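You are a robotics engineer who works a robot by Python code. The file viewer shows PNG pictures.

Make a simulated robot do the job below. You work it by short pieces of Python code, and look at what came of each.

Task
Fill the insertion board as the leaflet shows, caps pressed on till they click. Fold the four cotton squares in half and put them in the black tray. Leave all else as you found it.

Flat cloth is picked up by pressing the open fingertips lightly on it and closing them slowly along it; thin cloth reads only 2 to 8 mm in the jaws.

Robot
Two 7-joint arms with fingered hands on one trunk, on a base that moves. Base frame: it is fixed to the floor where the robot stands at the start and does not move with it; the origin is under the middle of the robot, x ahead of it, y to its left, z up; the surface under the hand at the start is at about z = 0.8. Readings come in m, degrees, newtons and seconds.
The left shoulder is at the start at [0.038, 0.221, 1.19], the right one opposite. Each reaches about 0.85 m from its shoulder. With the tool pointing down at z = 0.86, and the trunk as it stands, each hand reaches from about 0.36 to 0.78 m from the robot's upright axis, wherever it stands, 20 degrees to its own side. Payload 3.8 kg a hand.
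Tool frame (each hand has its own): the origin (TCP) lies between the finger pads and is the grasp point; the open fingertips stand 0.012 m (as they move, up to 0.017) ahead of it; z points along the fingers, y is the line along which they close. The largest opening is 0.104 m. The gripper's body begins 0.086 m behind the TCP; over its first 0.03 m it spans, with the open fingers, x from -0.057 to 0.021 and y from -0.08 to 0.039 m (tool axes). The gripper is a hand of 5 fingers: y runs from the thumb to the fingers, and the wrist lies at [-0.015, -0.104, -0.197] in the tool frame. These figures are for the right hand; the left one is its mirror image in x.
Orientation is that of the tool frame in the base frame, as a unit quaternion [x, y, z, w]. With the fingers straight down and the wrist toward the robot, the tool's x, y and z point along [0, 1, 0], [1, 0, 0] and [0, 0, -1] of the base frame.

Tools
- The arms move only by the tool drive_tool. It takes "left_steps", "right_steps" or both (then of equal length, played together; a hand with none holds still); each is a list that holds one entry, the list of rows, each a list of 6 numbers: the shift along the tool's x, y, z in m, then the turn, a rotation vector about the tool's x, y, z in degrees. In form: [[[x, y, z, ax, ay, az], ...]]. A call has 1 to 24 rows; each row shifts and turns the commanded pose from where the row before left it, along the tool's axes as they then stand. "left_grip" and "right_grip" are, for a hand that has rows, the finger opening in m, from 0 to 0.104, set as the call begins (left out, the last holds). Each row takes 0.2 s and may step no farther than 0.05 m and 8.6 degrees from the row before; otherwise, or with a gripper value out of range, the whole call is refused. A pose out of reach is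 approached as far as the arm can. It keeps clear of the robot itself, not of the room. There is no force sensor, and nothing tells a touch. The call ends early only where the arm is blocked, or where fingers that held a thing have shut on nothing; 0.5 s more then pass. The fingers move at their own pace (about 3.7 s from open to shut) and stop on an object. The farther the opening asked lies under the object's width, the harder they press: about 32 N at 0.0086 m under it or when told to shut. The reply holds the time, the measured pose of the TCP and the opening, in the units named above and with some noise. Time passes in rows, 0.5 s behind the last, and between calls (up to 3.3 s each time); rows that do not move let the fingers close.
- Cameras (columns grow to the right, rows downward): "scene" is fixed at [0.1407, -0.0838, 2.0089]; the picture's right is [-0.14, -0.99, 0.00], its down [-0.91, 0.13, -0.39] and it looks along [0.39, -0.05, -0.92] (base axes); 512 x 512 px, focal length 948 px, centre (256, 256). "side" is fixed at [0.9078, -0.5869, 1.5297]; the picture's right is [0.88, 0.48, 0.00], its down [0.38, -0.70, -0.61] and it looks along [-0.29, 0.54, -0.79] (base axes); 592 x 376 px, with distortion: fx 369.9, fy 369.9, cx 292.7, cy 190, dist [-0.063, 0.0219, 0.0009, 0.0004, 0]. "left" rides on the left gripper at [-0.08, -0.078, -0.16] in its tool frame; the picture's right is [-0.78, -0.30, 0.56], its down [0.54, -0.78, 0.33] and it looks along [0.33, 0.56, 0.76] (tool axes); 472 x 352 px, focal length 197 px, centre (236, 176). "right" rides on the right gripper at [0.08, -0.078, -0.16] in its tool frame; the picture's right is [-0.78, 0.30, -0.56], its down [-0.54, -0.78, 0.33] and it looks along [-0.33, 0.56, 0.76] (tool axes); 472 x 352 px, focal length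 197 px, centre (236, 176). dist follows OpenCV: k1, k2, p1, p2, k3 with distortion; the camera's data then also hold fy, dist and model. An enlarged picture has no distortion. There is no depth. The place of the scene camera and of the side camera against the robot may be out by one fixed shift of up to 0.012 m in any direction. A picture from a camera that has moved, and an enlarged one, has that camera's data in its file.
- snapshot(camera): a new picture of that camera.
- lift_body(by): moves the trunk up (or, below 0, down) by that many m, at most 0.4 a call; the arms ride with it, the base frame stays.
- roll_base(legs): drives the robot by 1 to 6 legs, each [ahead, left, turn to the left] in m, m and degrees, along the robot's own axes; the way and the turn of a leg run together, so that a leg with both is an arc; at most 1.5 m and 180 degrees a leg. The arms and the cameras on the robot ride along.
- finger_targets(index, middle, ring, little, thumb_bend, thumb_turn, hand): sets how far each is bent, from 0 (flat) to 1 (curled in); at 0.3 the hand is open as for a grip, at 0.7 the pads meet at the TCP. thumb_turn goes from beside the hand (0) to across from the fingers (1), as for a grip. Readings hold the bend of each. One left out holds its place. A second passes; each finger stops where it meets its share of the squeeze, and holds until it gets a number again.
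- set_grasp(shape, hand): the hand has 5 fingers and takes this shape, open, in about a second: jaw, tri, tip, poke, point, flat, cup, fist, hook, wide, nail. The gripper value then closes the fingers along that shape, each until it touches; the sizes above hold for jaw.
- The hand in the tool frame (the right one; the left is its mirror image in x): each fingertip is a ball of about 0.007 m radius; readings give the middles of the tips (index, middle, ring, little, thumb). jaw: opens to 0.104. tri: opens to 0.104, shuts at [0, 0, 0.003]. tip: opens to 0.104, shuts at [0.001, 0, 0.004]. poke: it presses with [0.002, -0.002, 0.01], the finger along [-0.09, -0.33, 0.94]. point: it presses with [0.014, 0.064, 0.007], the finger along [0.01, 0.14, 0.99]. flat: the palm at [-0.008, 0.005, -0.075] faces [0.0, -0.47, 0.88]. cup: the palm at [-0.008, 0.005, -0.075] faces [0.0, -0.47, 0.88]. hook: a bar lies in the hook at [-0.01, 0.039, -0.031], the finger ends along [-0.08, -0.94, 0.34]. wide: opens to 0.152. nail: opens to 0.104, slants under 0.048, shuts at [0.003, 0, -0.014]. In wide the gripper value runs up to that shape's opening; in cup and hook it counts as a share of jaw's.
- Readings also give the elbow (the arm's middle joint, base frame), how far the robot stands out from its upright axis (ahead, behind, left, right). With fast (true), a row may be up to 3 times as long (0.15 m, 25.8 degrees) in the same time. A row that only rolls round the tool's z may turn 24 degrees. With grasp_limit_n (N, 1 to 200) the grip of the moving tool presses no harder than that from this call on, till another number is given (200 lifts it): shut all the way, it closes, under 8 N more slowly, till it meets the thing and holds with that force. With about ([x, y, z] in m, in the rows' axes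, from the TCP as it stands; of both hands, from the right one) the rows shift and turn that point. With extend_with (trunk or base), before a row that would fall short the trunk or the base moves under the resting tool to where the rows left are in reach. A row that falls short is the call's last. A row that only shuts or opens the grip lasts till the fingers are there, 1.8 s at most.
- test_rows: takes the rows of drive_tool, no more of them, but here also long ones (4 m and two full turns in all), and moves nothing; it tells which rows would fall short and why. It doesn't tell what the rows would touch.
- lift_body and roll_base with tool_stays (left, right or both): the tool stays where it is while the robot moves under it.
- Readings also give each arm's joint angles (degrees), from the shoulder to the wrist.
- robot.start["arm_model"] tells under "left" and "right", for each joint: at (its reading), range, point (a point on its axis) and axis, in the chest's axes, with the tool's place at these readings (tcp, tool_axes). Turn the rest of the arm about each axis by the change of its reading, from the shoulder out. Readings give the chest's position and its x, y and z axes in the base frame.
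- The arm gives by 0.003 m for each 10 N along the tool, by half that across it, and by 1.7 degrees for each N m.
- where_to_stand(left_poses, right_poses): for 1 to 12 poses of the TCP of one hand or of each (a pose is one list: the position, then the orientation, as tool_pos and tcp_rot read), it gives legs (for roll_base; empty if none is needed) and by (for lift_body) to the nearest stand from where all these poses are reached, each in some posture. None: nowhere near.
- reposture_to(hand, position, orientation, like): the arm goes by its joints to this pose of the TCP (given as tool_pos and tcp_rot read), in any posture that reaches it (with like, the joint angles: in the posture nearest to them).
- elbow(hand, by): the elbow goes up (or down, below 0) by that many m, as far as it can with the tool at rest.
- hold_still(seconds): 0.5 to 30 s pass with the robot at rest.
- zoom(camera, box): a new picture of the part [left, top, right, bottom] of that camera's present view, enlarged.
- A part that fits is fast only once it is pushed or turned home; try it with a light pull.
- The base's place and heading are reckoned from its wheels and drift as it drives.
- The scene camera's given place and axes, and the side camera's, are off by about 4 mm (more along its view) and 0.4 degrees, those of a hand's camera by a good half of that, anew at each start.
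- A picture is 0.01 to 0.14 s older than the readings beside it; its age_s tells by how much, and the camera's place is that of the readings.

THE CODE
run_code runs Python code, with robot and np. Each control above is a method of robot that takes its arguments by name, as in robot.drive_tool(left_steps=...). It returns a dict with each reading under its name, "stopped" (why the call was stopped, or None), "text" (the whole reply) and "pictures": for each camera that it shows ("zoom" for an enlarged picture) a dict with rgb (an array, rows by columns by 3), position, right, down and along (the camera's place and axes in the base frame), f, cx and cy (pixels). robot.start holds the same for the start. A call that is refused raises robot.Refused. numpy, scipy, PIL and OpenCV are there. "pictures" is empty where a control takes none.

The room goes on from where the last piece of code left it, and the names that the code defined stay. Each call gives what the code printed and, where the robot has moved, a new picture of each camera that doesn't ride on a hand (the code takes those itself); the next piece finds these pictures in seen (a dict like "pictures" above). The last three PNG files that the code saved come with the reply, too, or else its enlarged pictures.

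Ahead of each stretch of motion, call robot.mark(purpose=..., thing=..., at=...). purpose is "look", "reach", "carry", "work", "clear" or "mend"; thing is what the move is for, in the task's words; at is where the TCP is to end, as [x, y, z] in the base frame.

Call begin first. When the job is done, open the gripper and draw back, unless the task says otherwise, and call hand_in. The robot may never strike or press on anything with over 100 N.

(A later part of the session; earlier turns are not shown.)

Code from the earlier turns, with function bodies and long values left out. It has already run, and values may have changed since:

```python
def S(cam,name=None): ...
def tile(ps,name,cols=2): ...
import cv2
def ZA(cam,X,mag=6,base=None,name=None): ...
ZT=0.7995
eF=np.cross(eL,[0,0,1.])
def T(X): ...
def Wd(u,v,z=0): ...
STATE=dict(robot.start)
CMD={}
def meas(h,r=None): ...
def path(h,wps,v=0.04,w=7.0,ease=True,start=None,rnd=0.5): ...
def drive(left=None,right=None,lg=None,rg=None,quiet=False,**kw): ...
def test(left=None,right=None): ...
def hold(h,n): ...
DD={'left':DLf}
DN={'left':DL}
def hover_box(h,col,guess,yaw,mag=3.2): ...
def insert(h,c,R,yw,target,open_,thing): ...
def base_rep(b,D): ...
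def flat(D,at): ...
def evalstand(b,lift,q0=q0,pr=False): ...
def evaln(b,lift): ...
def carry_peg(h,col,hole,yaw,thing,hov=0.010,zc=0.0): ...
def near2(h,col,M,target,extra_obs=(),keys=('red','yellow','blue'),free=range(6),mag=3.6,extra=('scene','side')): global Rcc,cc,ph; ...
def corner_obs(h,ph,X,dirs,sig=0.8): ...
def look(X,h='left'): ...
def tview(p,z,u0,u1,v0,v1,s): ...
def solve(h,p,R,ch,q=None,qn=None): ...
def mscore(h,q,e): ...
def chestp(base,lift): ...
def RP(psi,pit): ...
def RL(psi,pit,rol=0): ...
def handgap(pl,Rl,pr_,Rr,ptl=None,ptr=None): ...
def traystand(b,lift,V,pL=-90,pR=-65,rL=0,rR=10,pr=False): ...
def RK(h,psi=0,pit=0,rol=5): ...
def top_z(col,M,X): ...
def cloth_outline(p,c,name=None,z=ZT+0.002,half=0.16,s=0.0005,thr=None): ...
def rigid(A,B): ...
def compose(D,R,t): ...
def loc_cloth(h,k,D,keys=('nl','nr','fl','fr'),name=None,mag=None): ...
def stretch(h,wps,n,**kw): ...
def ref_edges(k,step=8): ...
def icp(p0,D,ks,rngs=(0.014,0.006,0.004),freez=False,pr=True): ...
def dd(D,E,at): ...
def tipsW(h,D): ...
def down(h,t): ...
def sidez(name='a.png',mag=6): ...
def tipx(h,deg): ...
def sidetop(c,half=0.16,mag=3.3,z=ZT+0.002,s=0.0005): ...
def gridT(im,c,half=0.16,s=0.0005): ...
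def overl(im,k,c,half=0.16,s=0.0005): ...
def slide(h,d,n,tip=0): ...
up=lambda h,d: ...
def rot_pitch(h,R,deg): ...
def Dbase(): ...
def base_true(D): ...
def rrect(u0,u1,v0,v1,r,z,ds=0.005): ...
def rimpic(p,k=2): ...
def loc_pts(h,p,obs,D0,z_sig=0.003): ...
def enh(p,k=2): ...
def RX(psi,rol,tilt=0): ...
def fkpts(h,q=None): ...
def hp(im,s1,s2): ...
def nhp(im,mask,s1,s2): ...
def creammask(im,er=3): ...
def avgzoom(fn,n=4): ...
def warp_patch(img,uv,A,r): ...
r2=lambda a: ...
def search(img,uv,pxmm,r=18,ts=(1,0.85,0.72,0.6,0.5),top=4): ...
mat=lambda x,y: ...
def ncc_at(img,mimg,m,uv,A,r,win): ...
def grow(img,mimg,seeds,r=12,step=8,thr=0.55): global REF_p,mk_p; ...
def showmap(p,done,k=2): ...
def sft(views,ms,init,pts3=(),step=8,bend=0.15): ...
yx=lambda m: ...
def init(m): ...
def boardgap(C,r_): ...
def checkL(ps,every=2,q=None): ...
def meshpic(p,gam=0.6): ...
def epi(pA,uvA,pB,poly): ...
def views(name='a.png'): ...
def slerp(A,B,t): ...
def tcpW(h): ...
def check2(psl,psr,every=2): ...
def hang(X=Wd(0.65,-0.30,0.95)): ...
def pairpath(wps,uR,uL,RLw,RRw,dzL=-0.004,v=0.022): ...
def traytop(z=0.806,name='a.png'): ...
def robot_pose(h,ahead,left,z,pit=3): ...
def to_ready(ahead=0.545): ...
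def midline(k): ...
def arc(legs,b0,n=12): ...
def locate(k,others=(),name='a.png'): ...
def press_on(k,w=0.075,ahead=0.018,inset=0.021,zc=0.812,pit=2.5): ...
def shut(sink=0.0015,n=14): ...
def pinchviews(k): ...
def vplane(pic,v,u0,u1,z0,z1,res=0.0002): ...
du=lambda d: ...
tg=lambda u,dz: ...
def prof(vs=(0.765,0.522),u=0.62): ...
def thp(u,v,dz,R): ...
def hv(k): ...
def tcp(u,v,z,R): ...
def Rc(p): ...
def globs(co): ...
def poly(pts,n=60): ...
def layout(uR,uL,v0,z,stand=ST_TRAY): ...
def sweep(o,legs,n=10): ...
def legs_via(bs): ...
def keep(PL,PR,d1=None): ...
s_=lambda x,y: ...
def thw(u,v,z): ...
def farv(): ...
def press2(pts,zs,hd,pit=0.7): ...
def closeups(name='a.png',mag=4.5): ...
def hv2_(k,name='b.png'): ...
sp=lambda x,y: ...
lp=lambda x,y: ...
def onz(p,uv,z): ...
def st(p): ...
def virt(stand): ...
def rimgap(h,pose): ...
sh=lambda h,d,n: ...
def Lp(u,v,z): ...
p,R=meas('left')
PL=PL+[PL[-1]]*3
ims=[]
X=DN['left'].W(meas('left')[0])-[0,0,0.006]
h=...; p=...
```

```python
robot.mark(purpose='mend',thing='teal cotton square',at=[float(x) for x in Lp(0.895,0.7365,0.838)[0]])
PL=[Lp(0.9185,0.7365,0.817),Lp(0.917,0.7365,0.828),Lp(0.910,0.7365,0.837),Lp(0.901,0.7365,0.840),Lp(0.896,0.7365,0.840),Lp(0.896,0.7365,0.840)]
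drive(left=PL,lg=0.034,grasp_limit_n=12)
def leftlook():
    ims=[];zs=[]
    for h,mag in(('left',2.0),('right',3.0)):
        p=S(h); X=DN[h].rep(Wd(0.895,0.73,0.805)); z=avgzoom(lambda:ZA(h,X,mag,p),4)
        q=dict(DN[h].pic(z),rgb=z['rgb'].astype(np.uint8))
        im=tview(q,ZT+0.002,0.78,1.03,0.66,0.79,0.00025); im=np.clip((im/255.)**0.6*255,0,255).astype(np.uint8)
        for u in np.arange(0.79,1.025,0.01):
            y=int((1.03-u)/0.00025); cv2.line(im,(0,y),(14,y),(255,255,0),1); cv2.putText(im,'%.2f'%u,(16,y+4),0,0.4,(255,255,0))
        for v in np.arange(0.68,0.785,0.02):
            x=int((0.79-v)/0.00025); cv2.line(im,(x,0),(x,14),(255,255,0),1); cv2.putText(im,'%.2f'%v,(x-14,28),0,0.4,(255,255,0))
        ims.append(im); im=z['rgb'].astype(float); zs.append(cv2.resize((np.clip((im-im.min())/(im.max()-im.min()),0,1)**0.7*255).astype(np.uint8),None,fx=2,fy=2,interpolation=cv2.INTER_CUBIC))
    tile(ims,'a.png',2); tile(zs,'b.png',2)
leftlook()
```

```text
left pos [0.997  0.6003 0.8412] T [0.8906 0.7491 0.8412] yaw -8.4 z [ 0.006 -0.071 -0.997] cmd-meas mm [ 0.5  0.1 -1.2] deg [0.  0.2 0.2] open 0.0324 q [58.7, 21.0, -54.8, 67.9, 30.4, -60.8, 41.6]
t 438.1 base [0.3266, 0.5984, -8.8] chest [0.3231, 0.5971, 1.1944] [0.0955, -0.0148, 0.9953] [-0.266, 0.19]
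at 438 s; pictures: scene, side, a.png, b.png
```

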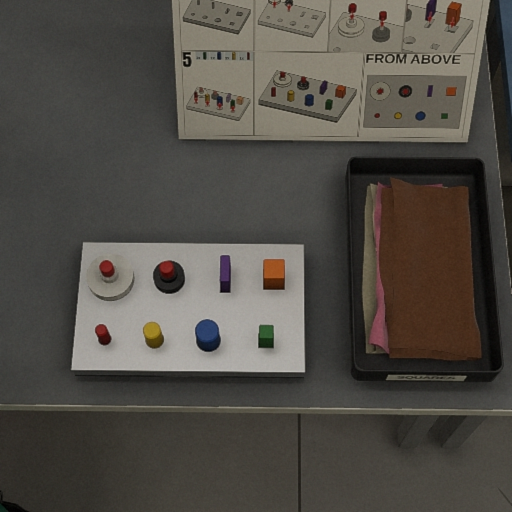

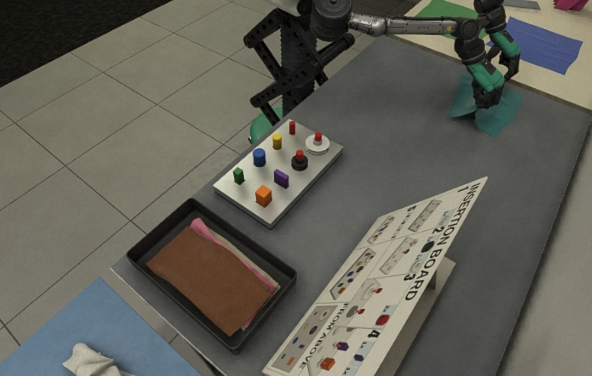

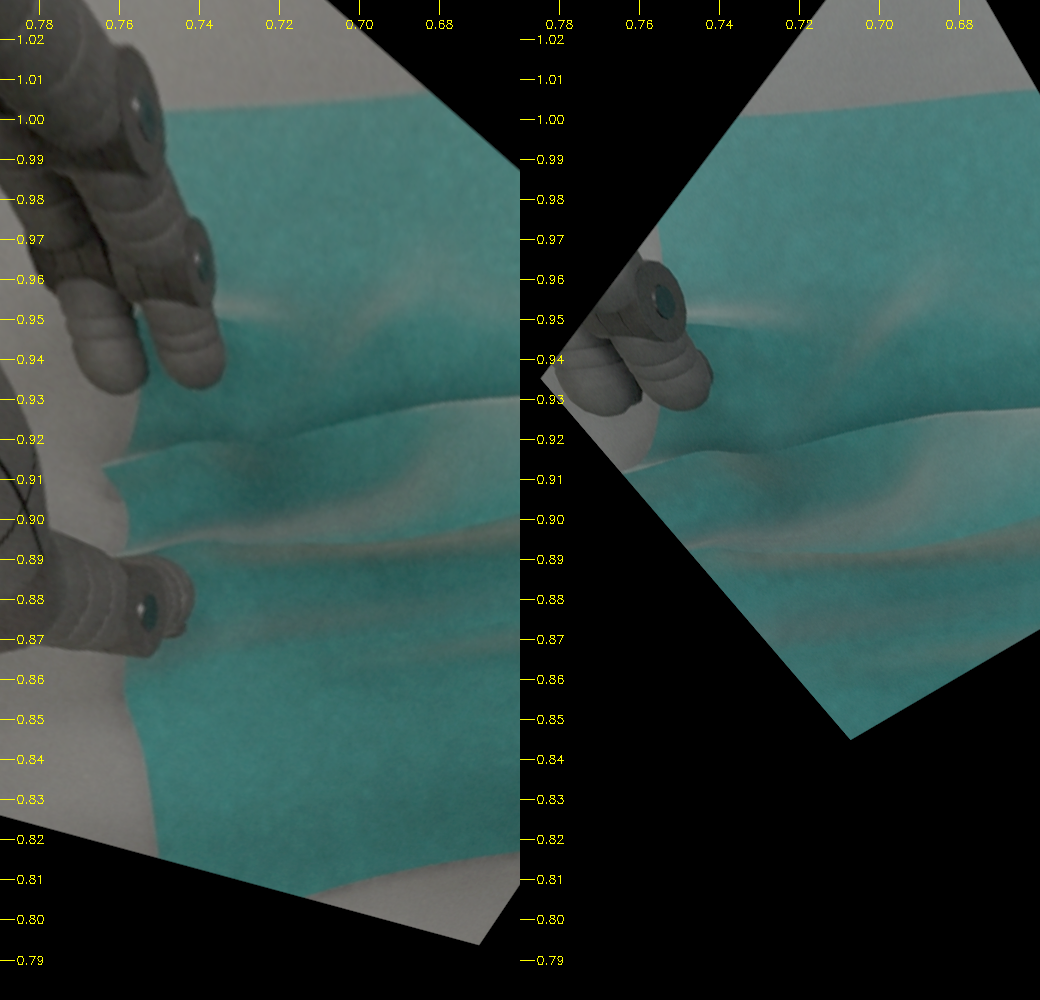

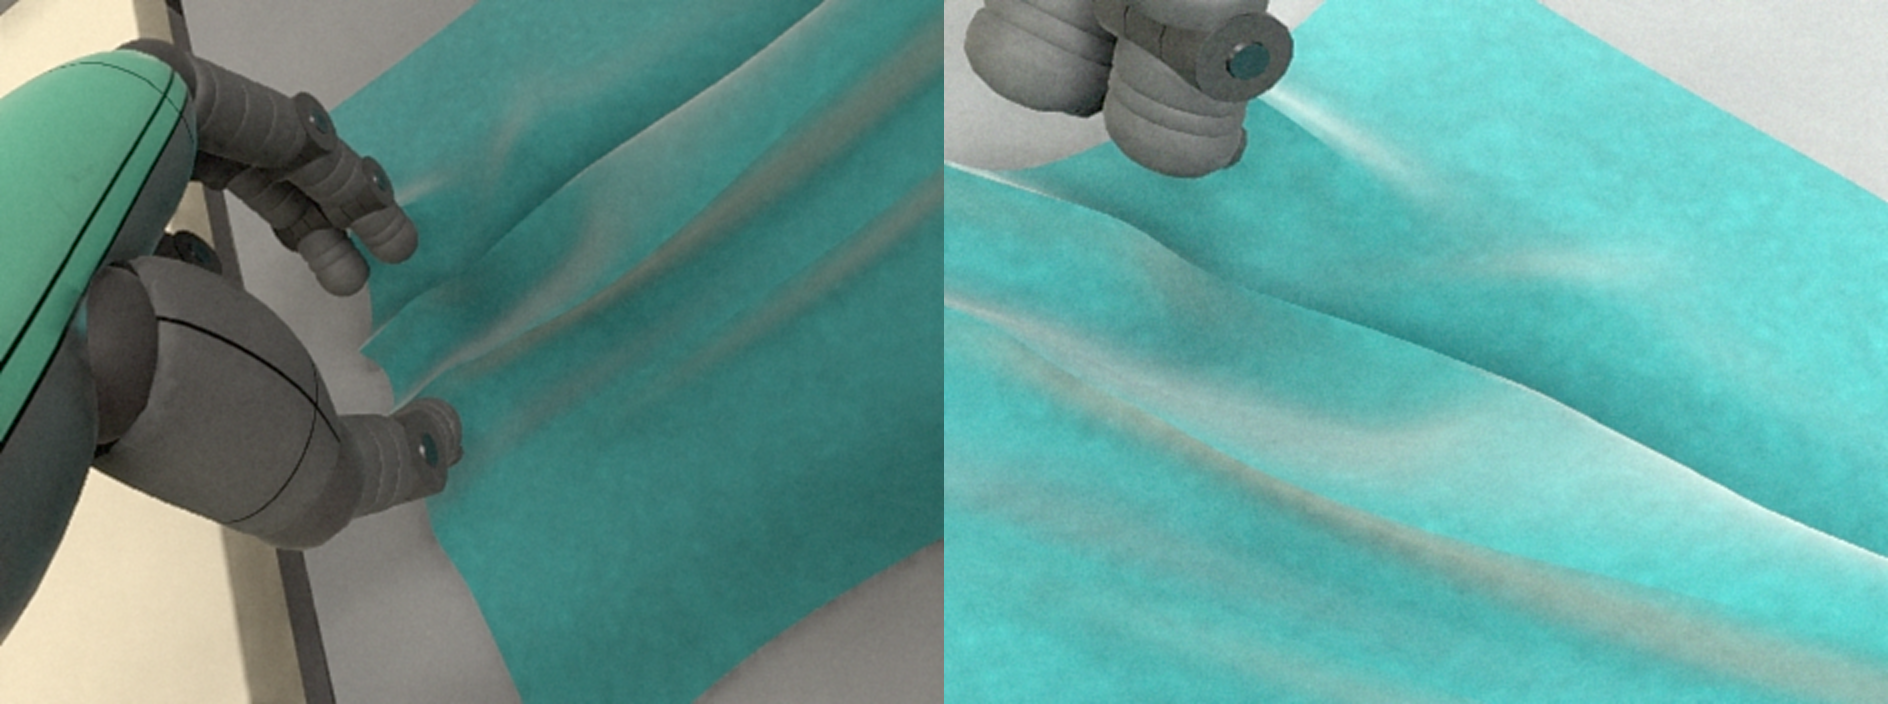

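```python
pr,Rr=CMD['right']
dz=[0.007,0.017,0.028,0.039,0.047,0.05]
PR=[(pr+[0,0,d],Rr) for d in dz]; PL=[Lp(0.896+0.08*d,0.7365-0.3*d,0.840+0.1*d) for d in dz]
check2(PL,PR,2); test(PL,PR)
robot.mark(purpose='mend',thing='teal cotton square',at=[float(x) for x in PR[-1][0]])
drive(left=PL,right=PR,lg=0.046)
leftlook(); prof((0.745,0.514),0.90)
```

```text
0 l [0.897 0.734 0.84 ] e0.000 m43 q2 20 brd 0.50 r [0.907 0.537 0.875] e0.000 m48 q2 25 brd 0.21  gap 0.019 dist 0.201
2 l [0.898 0.728 0.842] e0.000 m42 q2 19 brd 0.50 r [0.907 0.537 0.896] e0.000 m48 q2 25 brd 0.21  gap 0.028 dist 0.199
4 l [0.9   0.722 0.844] e0.000 m42 q2 19 brd 0.49 r [0.907 0.537 0.915] e0.000 m49 q2 26 brd 0.22  gap 0.039 dist 0.198
5 l [0.9   0.721 0.845] e0.000 m41 q2 18 brd 0.49 r [0.907 0.537 0.918] e0.000 m49 q2 26 brd 0.22  gap 0.041 dist 0.199
every row is in reach
left fingertips at the last pose, as now bent (base frame): [[1.021, 0.573, 0.843], [1.024, 0.588, 0.842], [0.995, 0.614, 0.899], [0.996, 0.625, 0.905], [0.974, 0.588, 0.843]]
right fingertips at the last pose, as now bent (base frame): [[0.984, 0.397, 0.912], [0.981, 0.379, 0.912], [0.964, 0.36, 0.978], [0.96, 0.35, 0.982], [0.97, 0.391, 0.913]]
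left pos [0.9991 0.5855 0.8457] T [0.895  0.7348 0.8457] yaw -8.4 z [ 0.003 -0.071 -0.997] cmd-meas mm [-0.  -0.6 -0.7] deg [0.  0.1 0.2] open 0.0432 q [59.9, 18.7, -55.0, 65.9, 29.8, -61.3, 41.9]
right pos [0.9733 0.3896 0.9144] T [0.9002 0.5373 0.9144] yaw -8.8 z [ 0.02   0.059 -0.998] cmd-meas mm [ 0.9  0.4 -0.2] deg [-0.1 -0.1  0.1] open 0.0063 q [74.0, 25.8, -68.9, 70.3, 44.5, -63.5, 46.3]
t 440.0 base [0.3266, 0.5984, -8.8] chest [0.3231, 0.5971, 1.1944] [0.0955, -0.0148, 0.9953] [-0.266, 0.19]
at 440 s; pictures: scene, side, a.png, b.png, c.png
```

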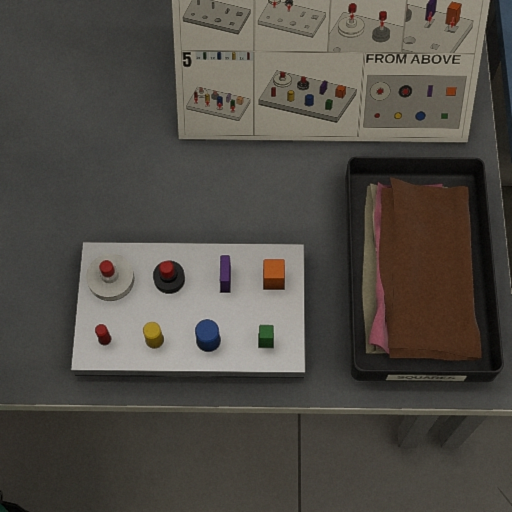

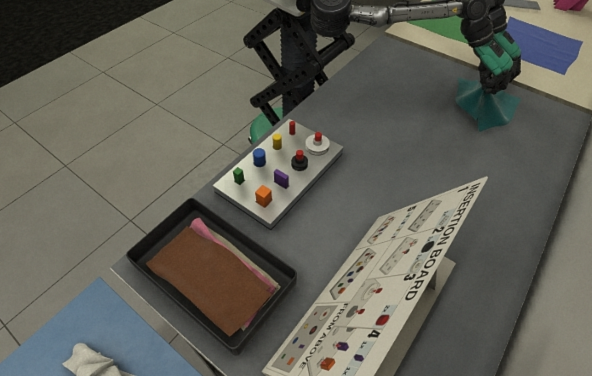

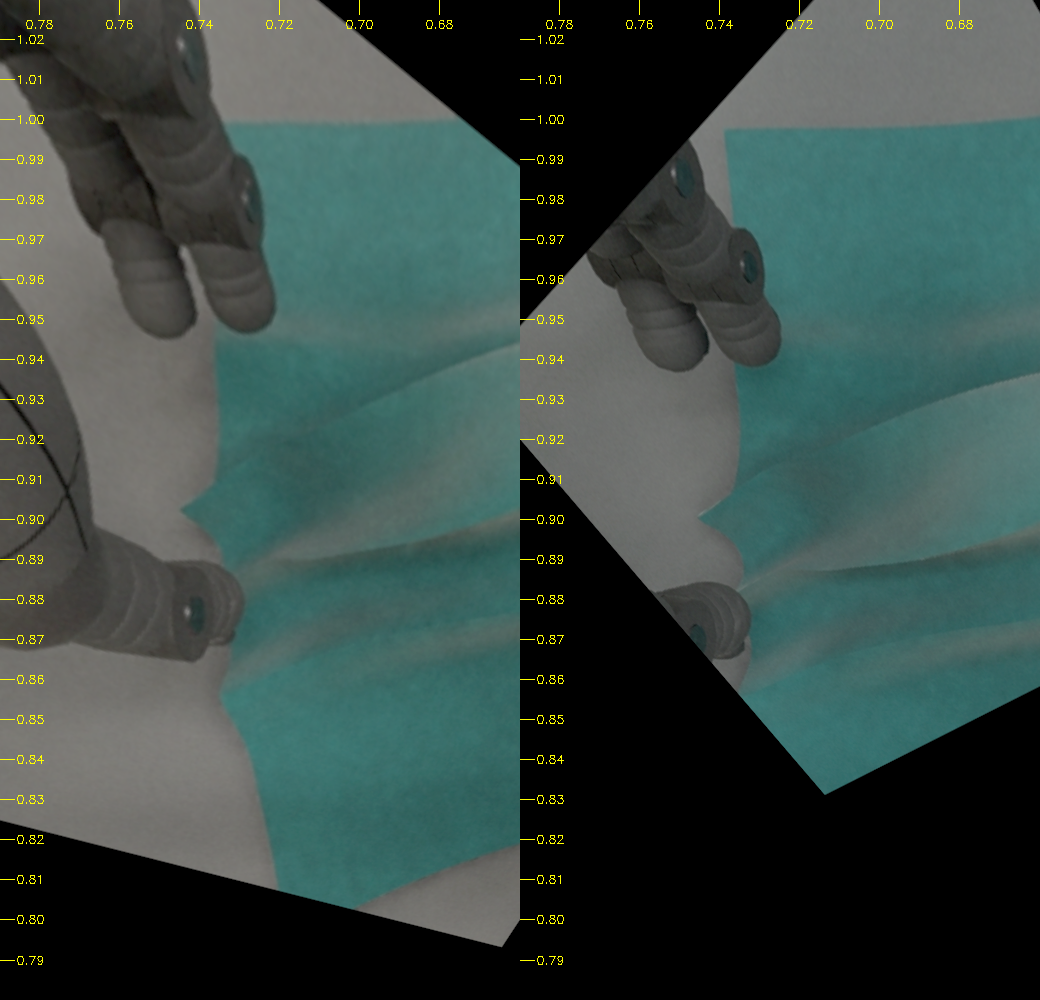

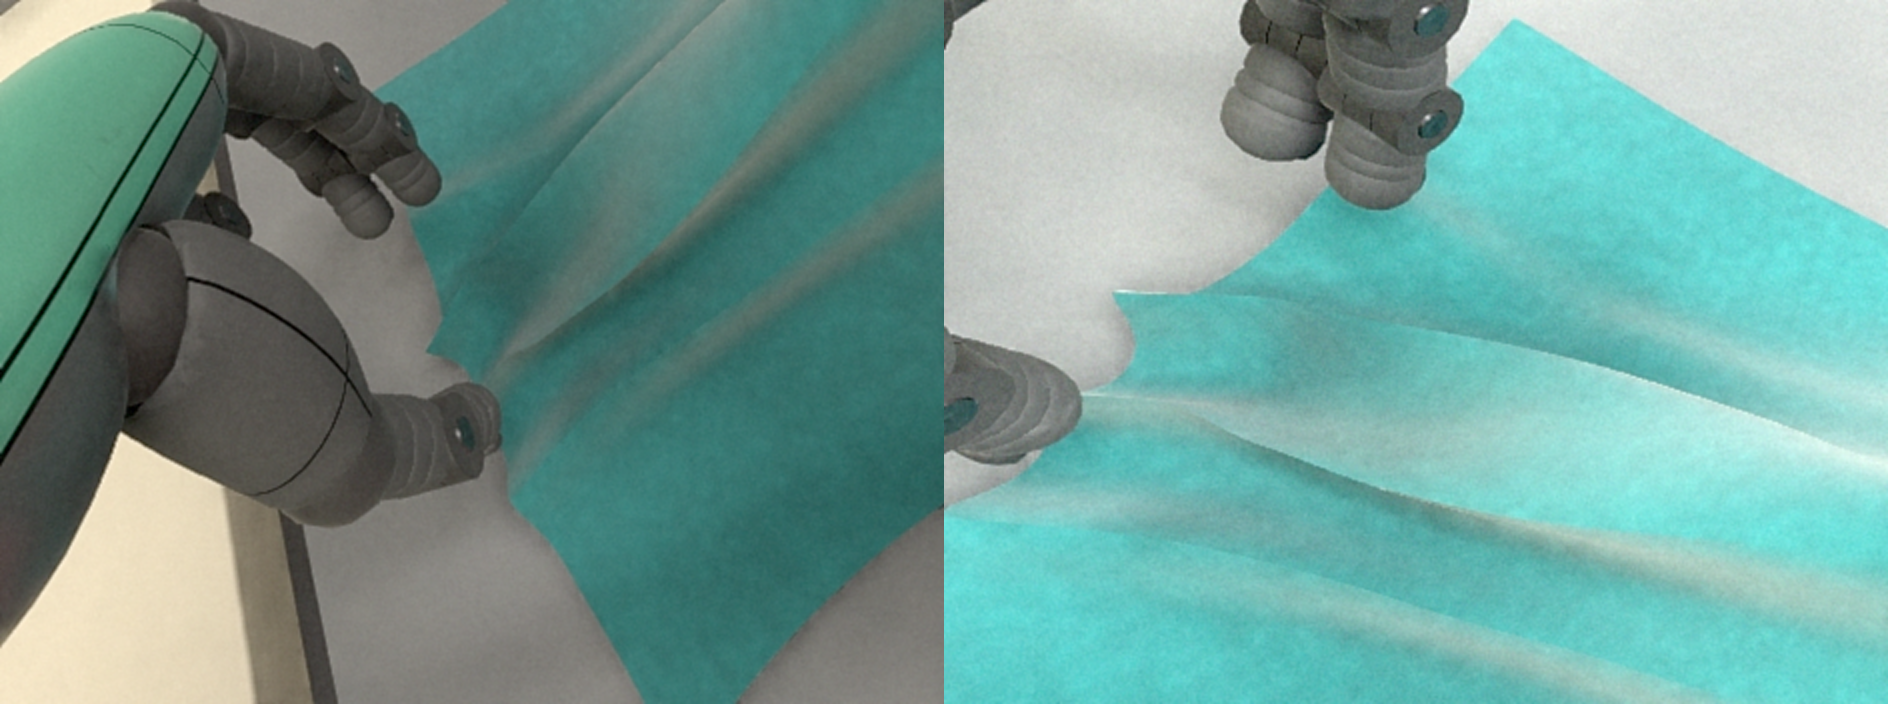

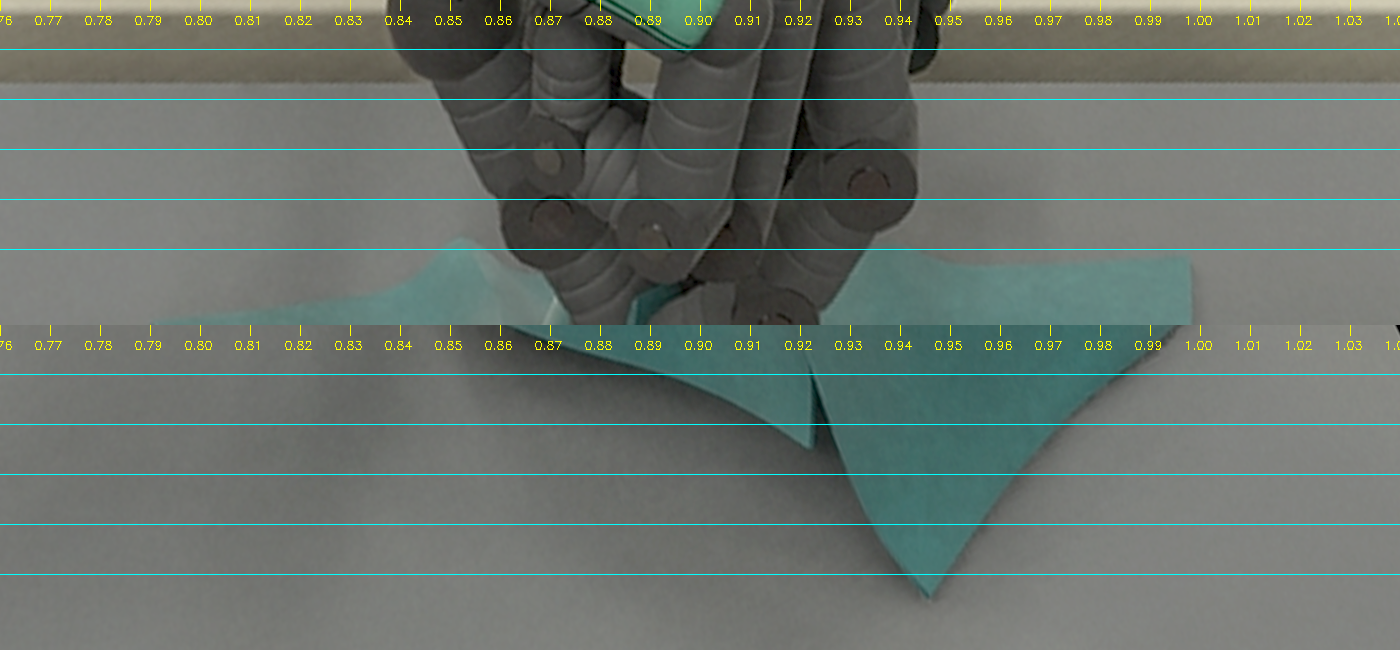

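```python
RLp=DD['left'].repR(RK('left',1.5,3.0,4))
PL=path('left',[Lp(0.9005,0.708,0.840),Lp(0.9005,0.706,0.822)],v=0.012,ease=False)+[Lp(0.9005,0.706,0.8155),Lp(0.9005,0.706,0.812)]
check2(PL,hold('right',len(PL)),2); test(PL)
robot.mark(purpose='reach',thing='teal cotton square',at=[float(x) for x in PL[-1][0]])
drive(left=PL,lg=0.051,grasp_limit_n=32)
h='left'; print(h,[T(x).round(4) for x in tipsW(h,DN[h])[[0,1,4]]],STATE['right_opening'])
leftlook()
```

```text
0 l [0.9   0.712 0.841] e0.000 m41 q2 18 brd 0.48 r [0.907 0.537 0.918] e0.000 m49 q2 26 brd 0.22  gap 0.043 dist 0.191
2 l [0.9   0.706 0.822] e0.000 m39 q2 16 brd 0.47 r [0.907 0.537 0.918] e0.000 m49 q2 26 brd 0.22  gap 0.061 dist 0.195
4 l [0.9   0.706 0.812] e0.000 m39 q2 16 brd 0.46 r [0.907 0.537 0.918] e0.000 m49 q2 26 brd 0.22  gap 0.071 dist 0.200
every row is in reach
left fingertips at the last pose, as now bent (base frame): [[1.026, 0.557, 0.811], [1.028, 0.573, 0.81], [0.991, 0.599, 0.866], [0.991, 0.61, 0.872], [0.966, 0.573, 0.808]]
left pos [0.9967 0.5687 0.8151] T [0.8953 0.7179 0.8151] yaw -7.7 z [ 0.041 -0.078 -0.996] cmd-meas mm [ 0.4  0.8 -3.1] deg [ 0.1 -0.   0.4] open 0.0501 q [57.6, 15.8, -56.4, 62.8, 24.3, -56.5, 45.9]
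t 441.2 base [0.3266, 0.5984, -8.8] chest [0.3228, 0.5971, 1.1945] [0.0951, -0.0148, 0.9954] [-0.266, 0.19]
left [array([0.9329, 0.6975, 0.8129]), array([0.933 , 0.714 , 0.8121]), array([0.8662, 0.7042, 0.8105])] 0.0063
at 441 s; pictures: scene, side, a.png, b.png
```

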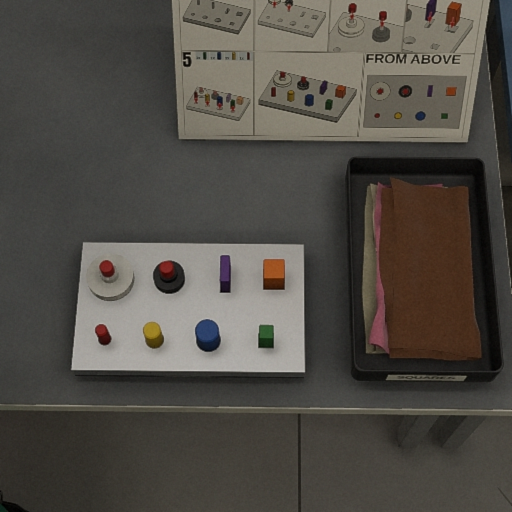

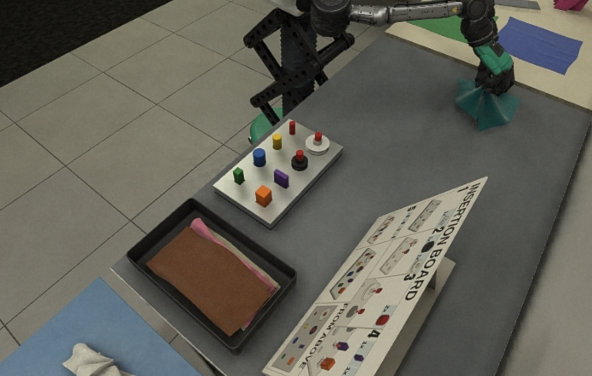

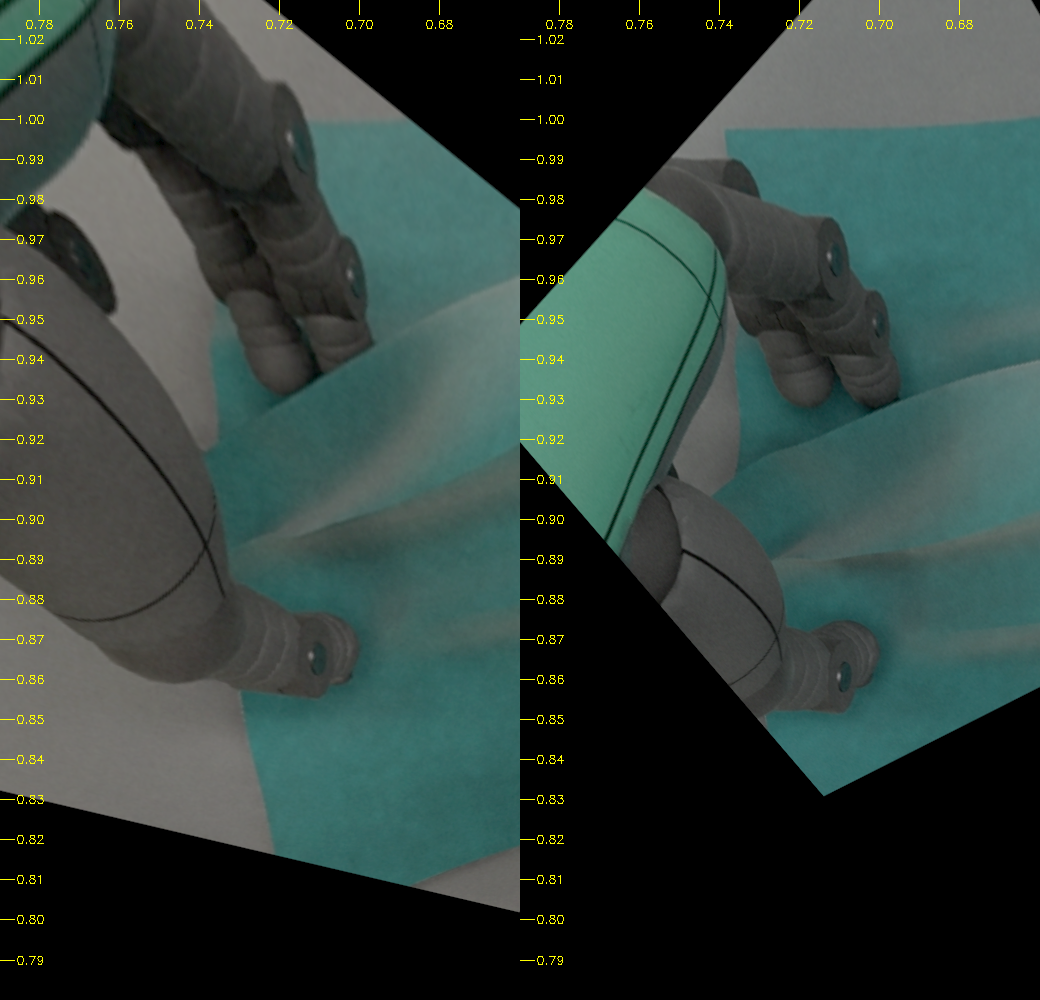

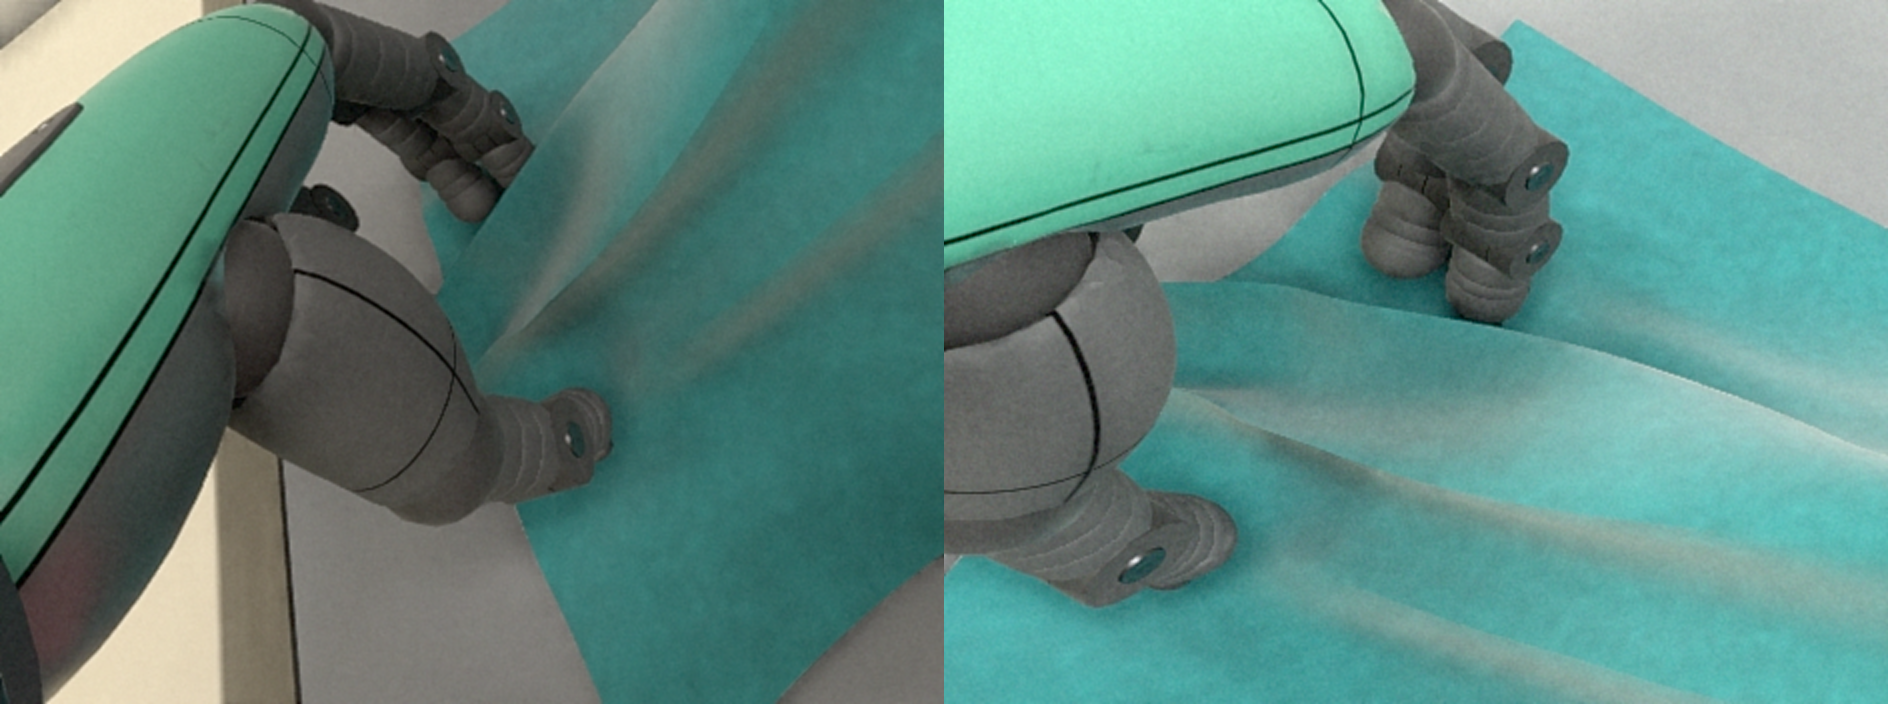

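```python
p0,R0=CMD['left']; n=7
PL=[(p0+eF*0.005*(i+1)/n-np.array([0,0,0.0012*(i+1)/n]),R0) for i in range(n)]; PL=PL+[PL[-1]]*3
robot.mark(purpose='work',thing='teal cotton square',at=[float(x) for x in PL[-1][0]])
drive(left=PL,lg=0,grasp_limit_n=12)
h='left'; print(h,[T(x).round(4) for x in tipsW(h,DN[h])[[0,1,4]]],STATE['right_opening'])
leftlook(); closeups('c.png')
```

```text
left pos [1.0011 0.5686 0.8134] T [0.8996 0.7185 0.8134] yaw -7.6 z [ 0.04  -0.076 -0.996] cmd-meas mm [ 1.   0.1 -2.6] deg [ 0.  -0.1  0.3] open 0.0009 q [58.2, 14.9, -56.3, 60.6, 24.5, -55.8, 45.2]
t 445.7 base [0.3266, 0.5984, -8.8] chest [0.3227, 0.5971, 1.1945] [0.0949, -0.0148, 0.9954] [-0.266, 0.19]
left [array([0.9011, 0.6984, 0.8115]), array([0.9   , 0.7151, 0.8098]), array([0.8866, 0.7042, 0.8099])] 0.0063
at 447 s; pictures: scene, side, a.png, b.png, c.png
```

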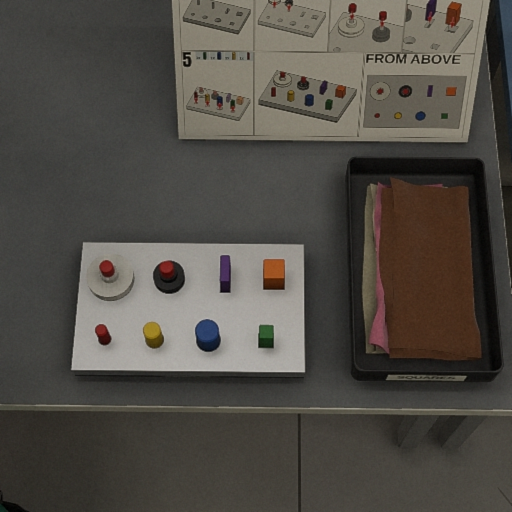

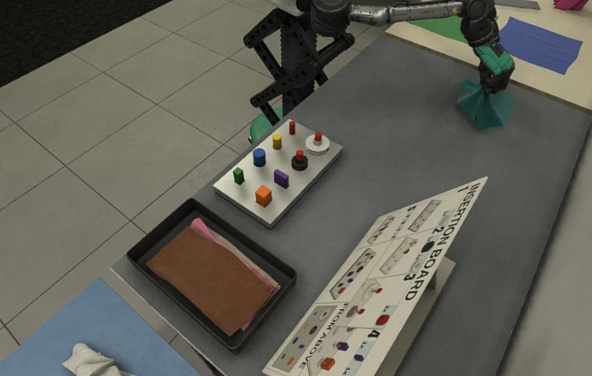

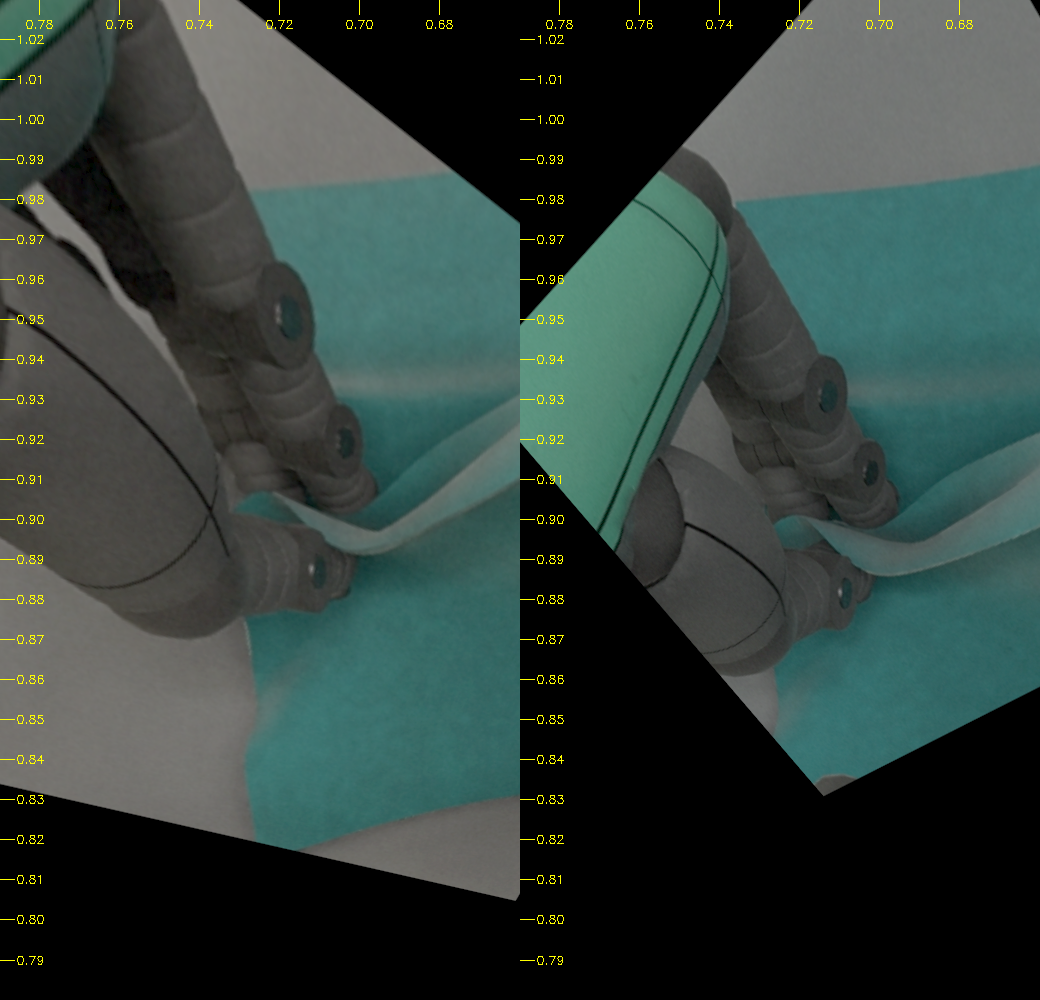

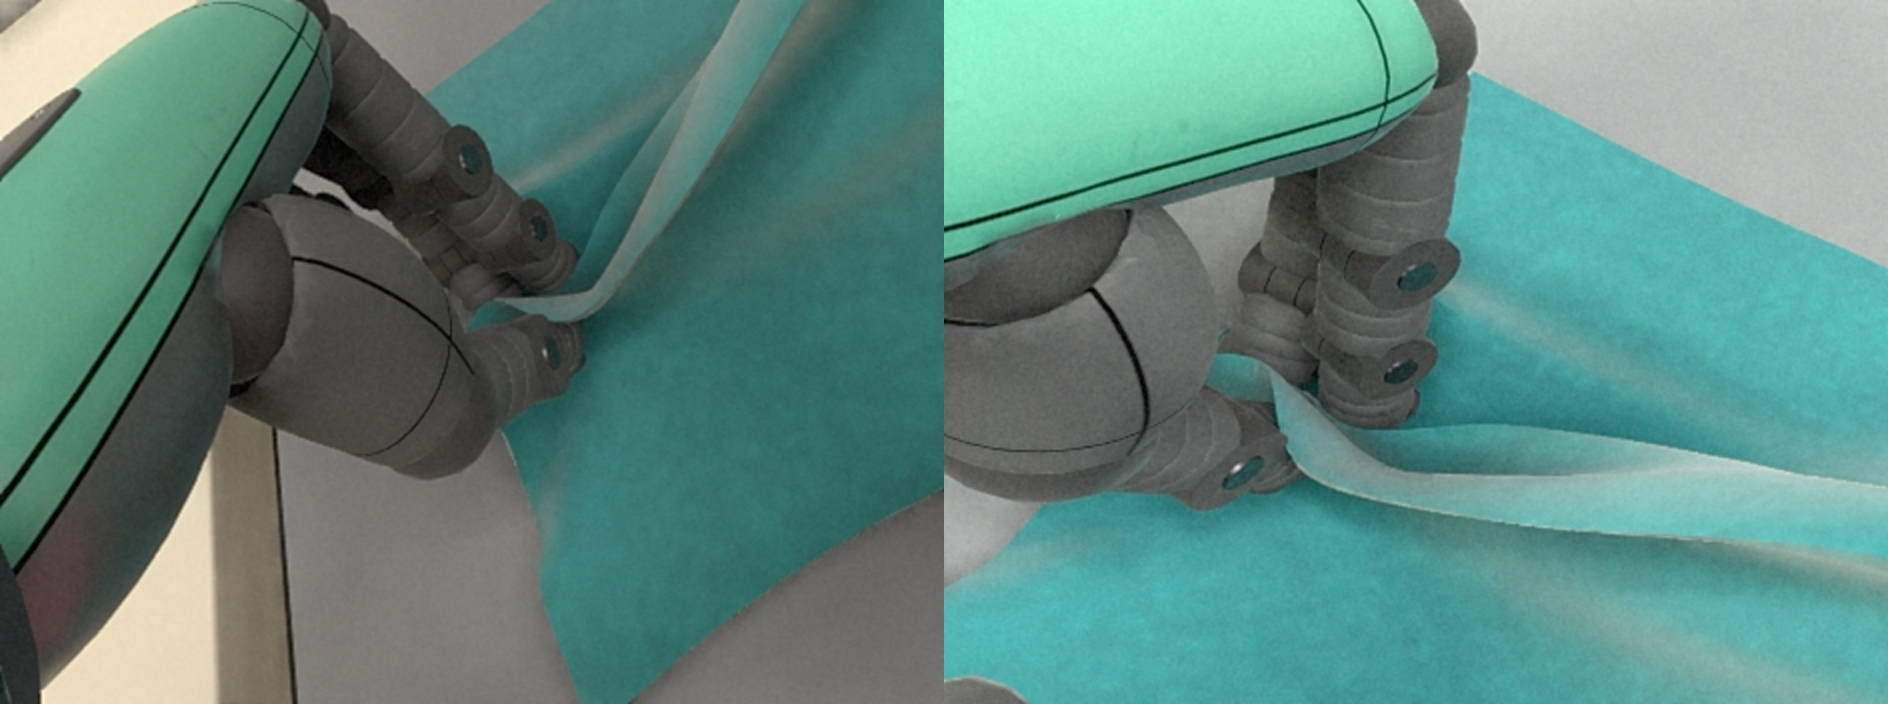

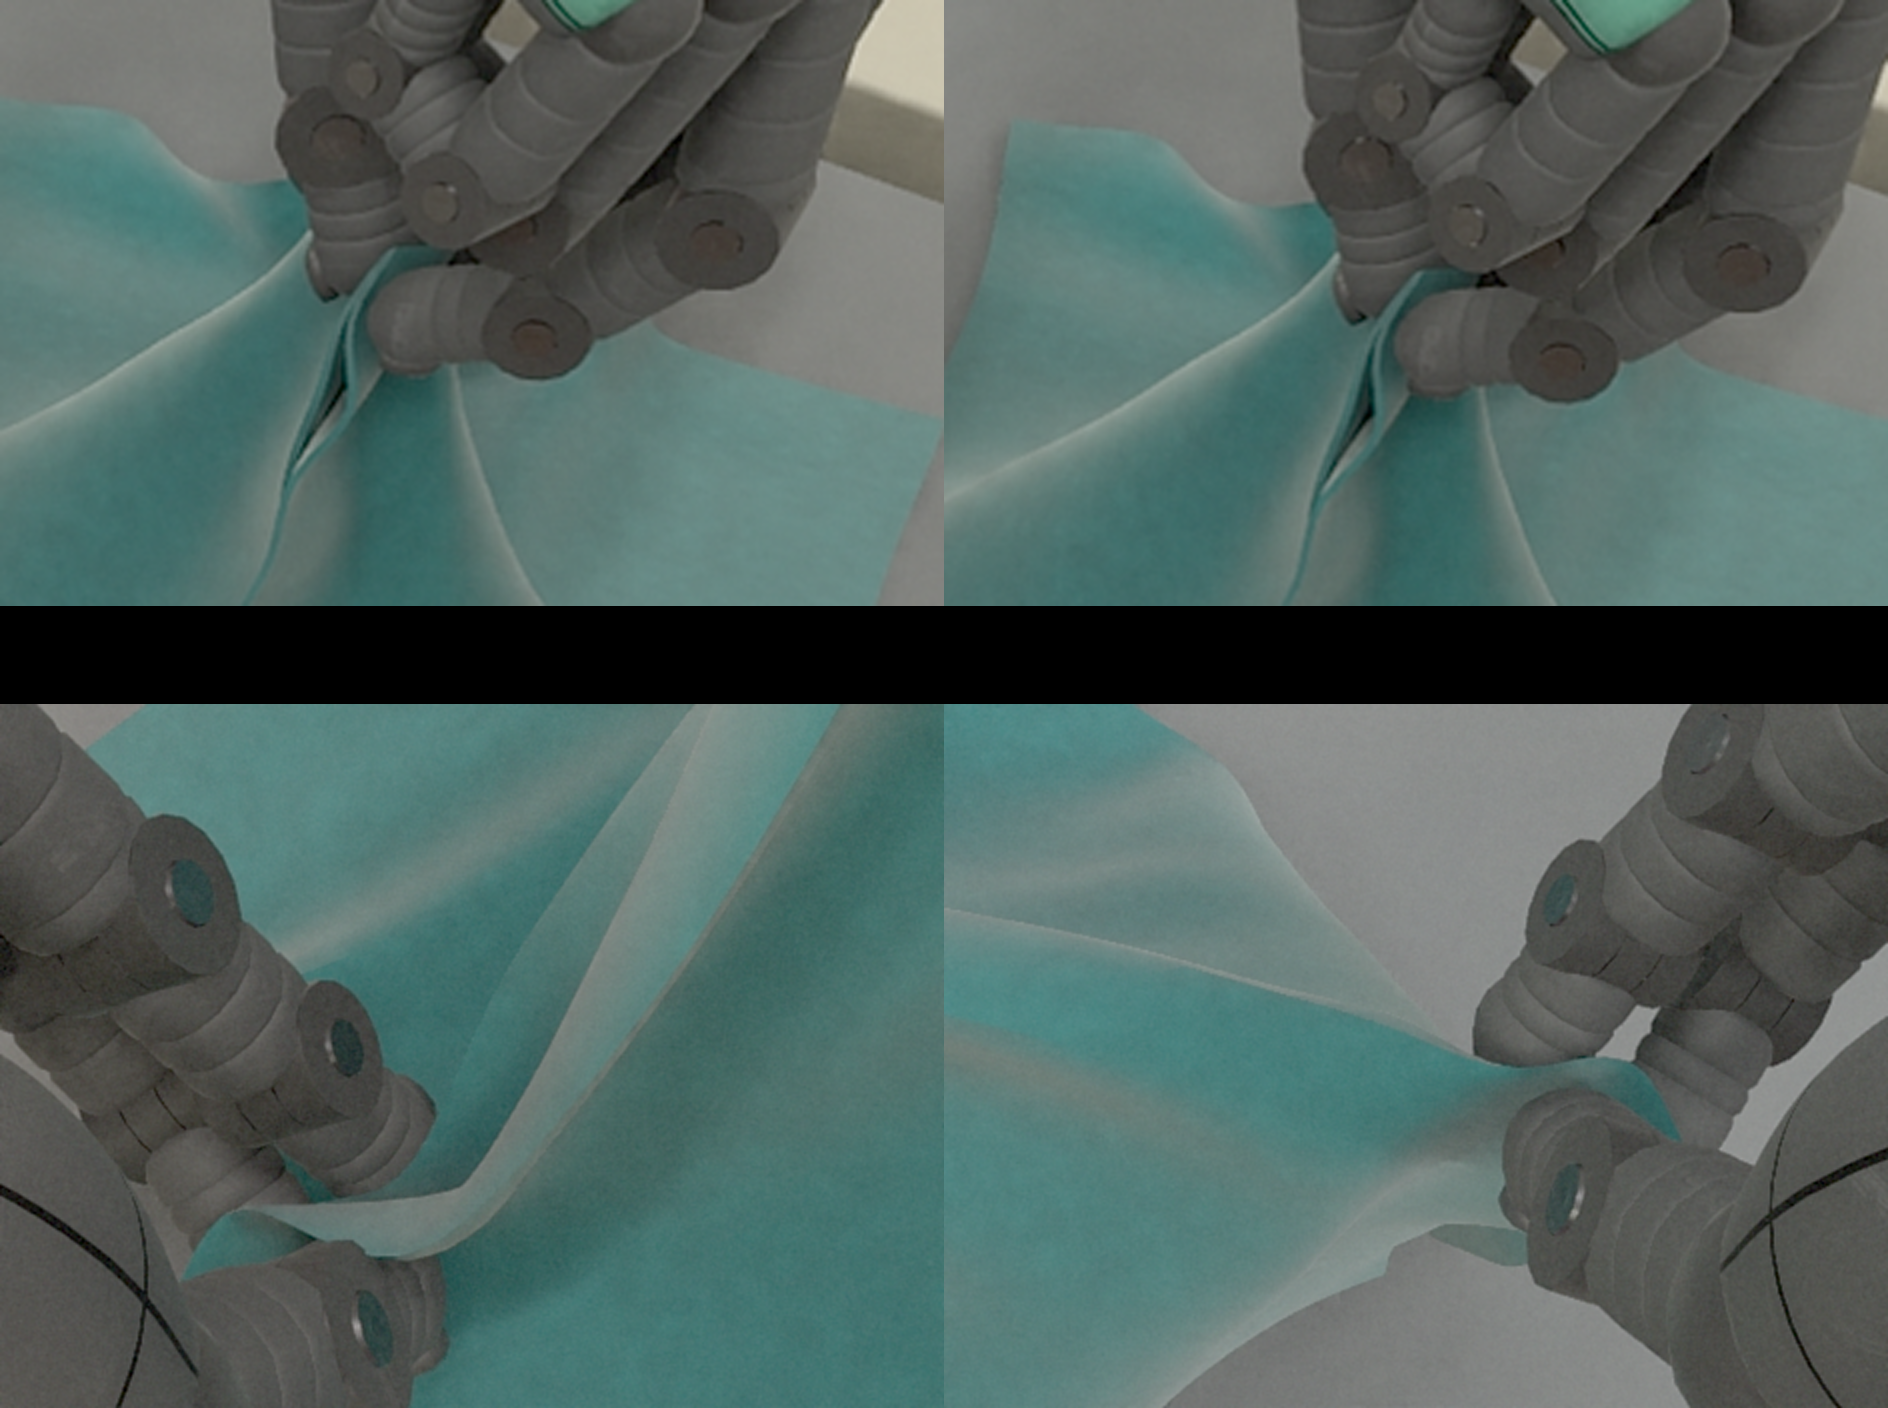

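```python
prof((0.730,0.732),0.90); hv2_('teal')
```

```text
at 447 s; pictures: c.png, b.png
```

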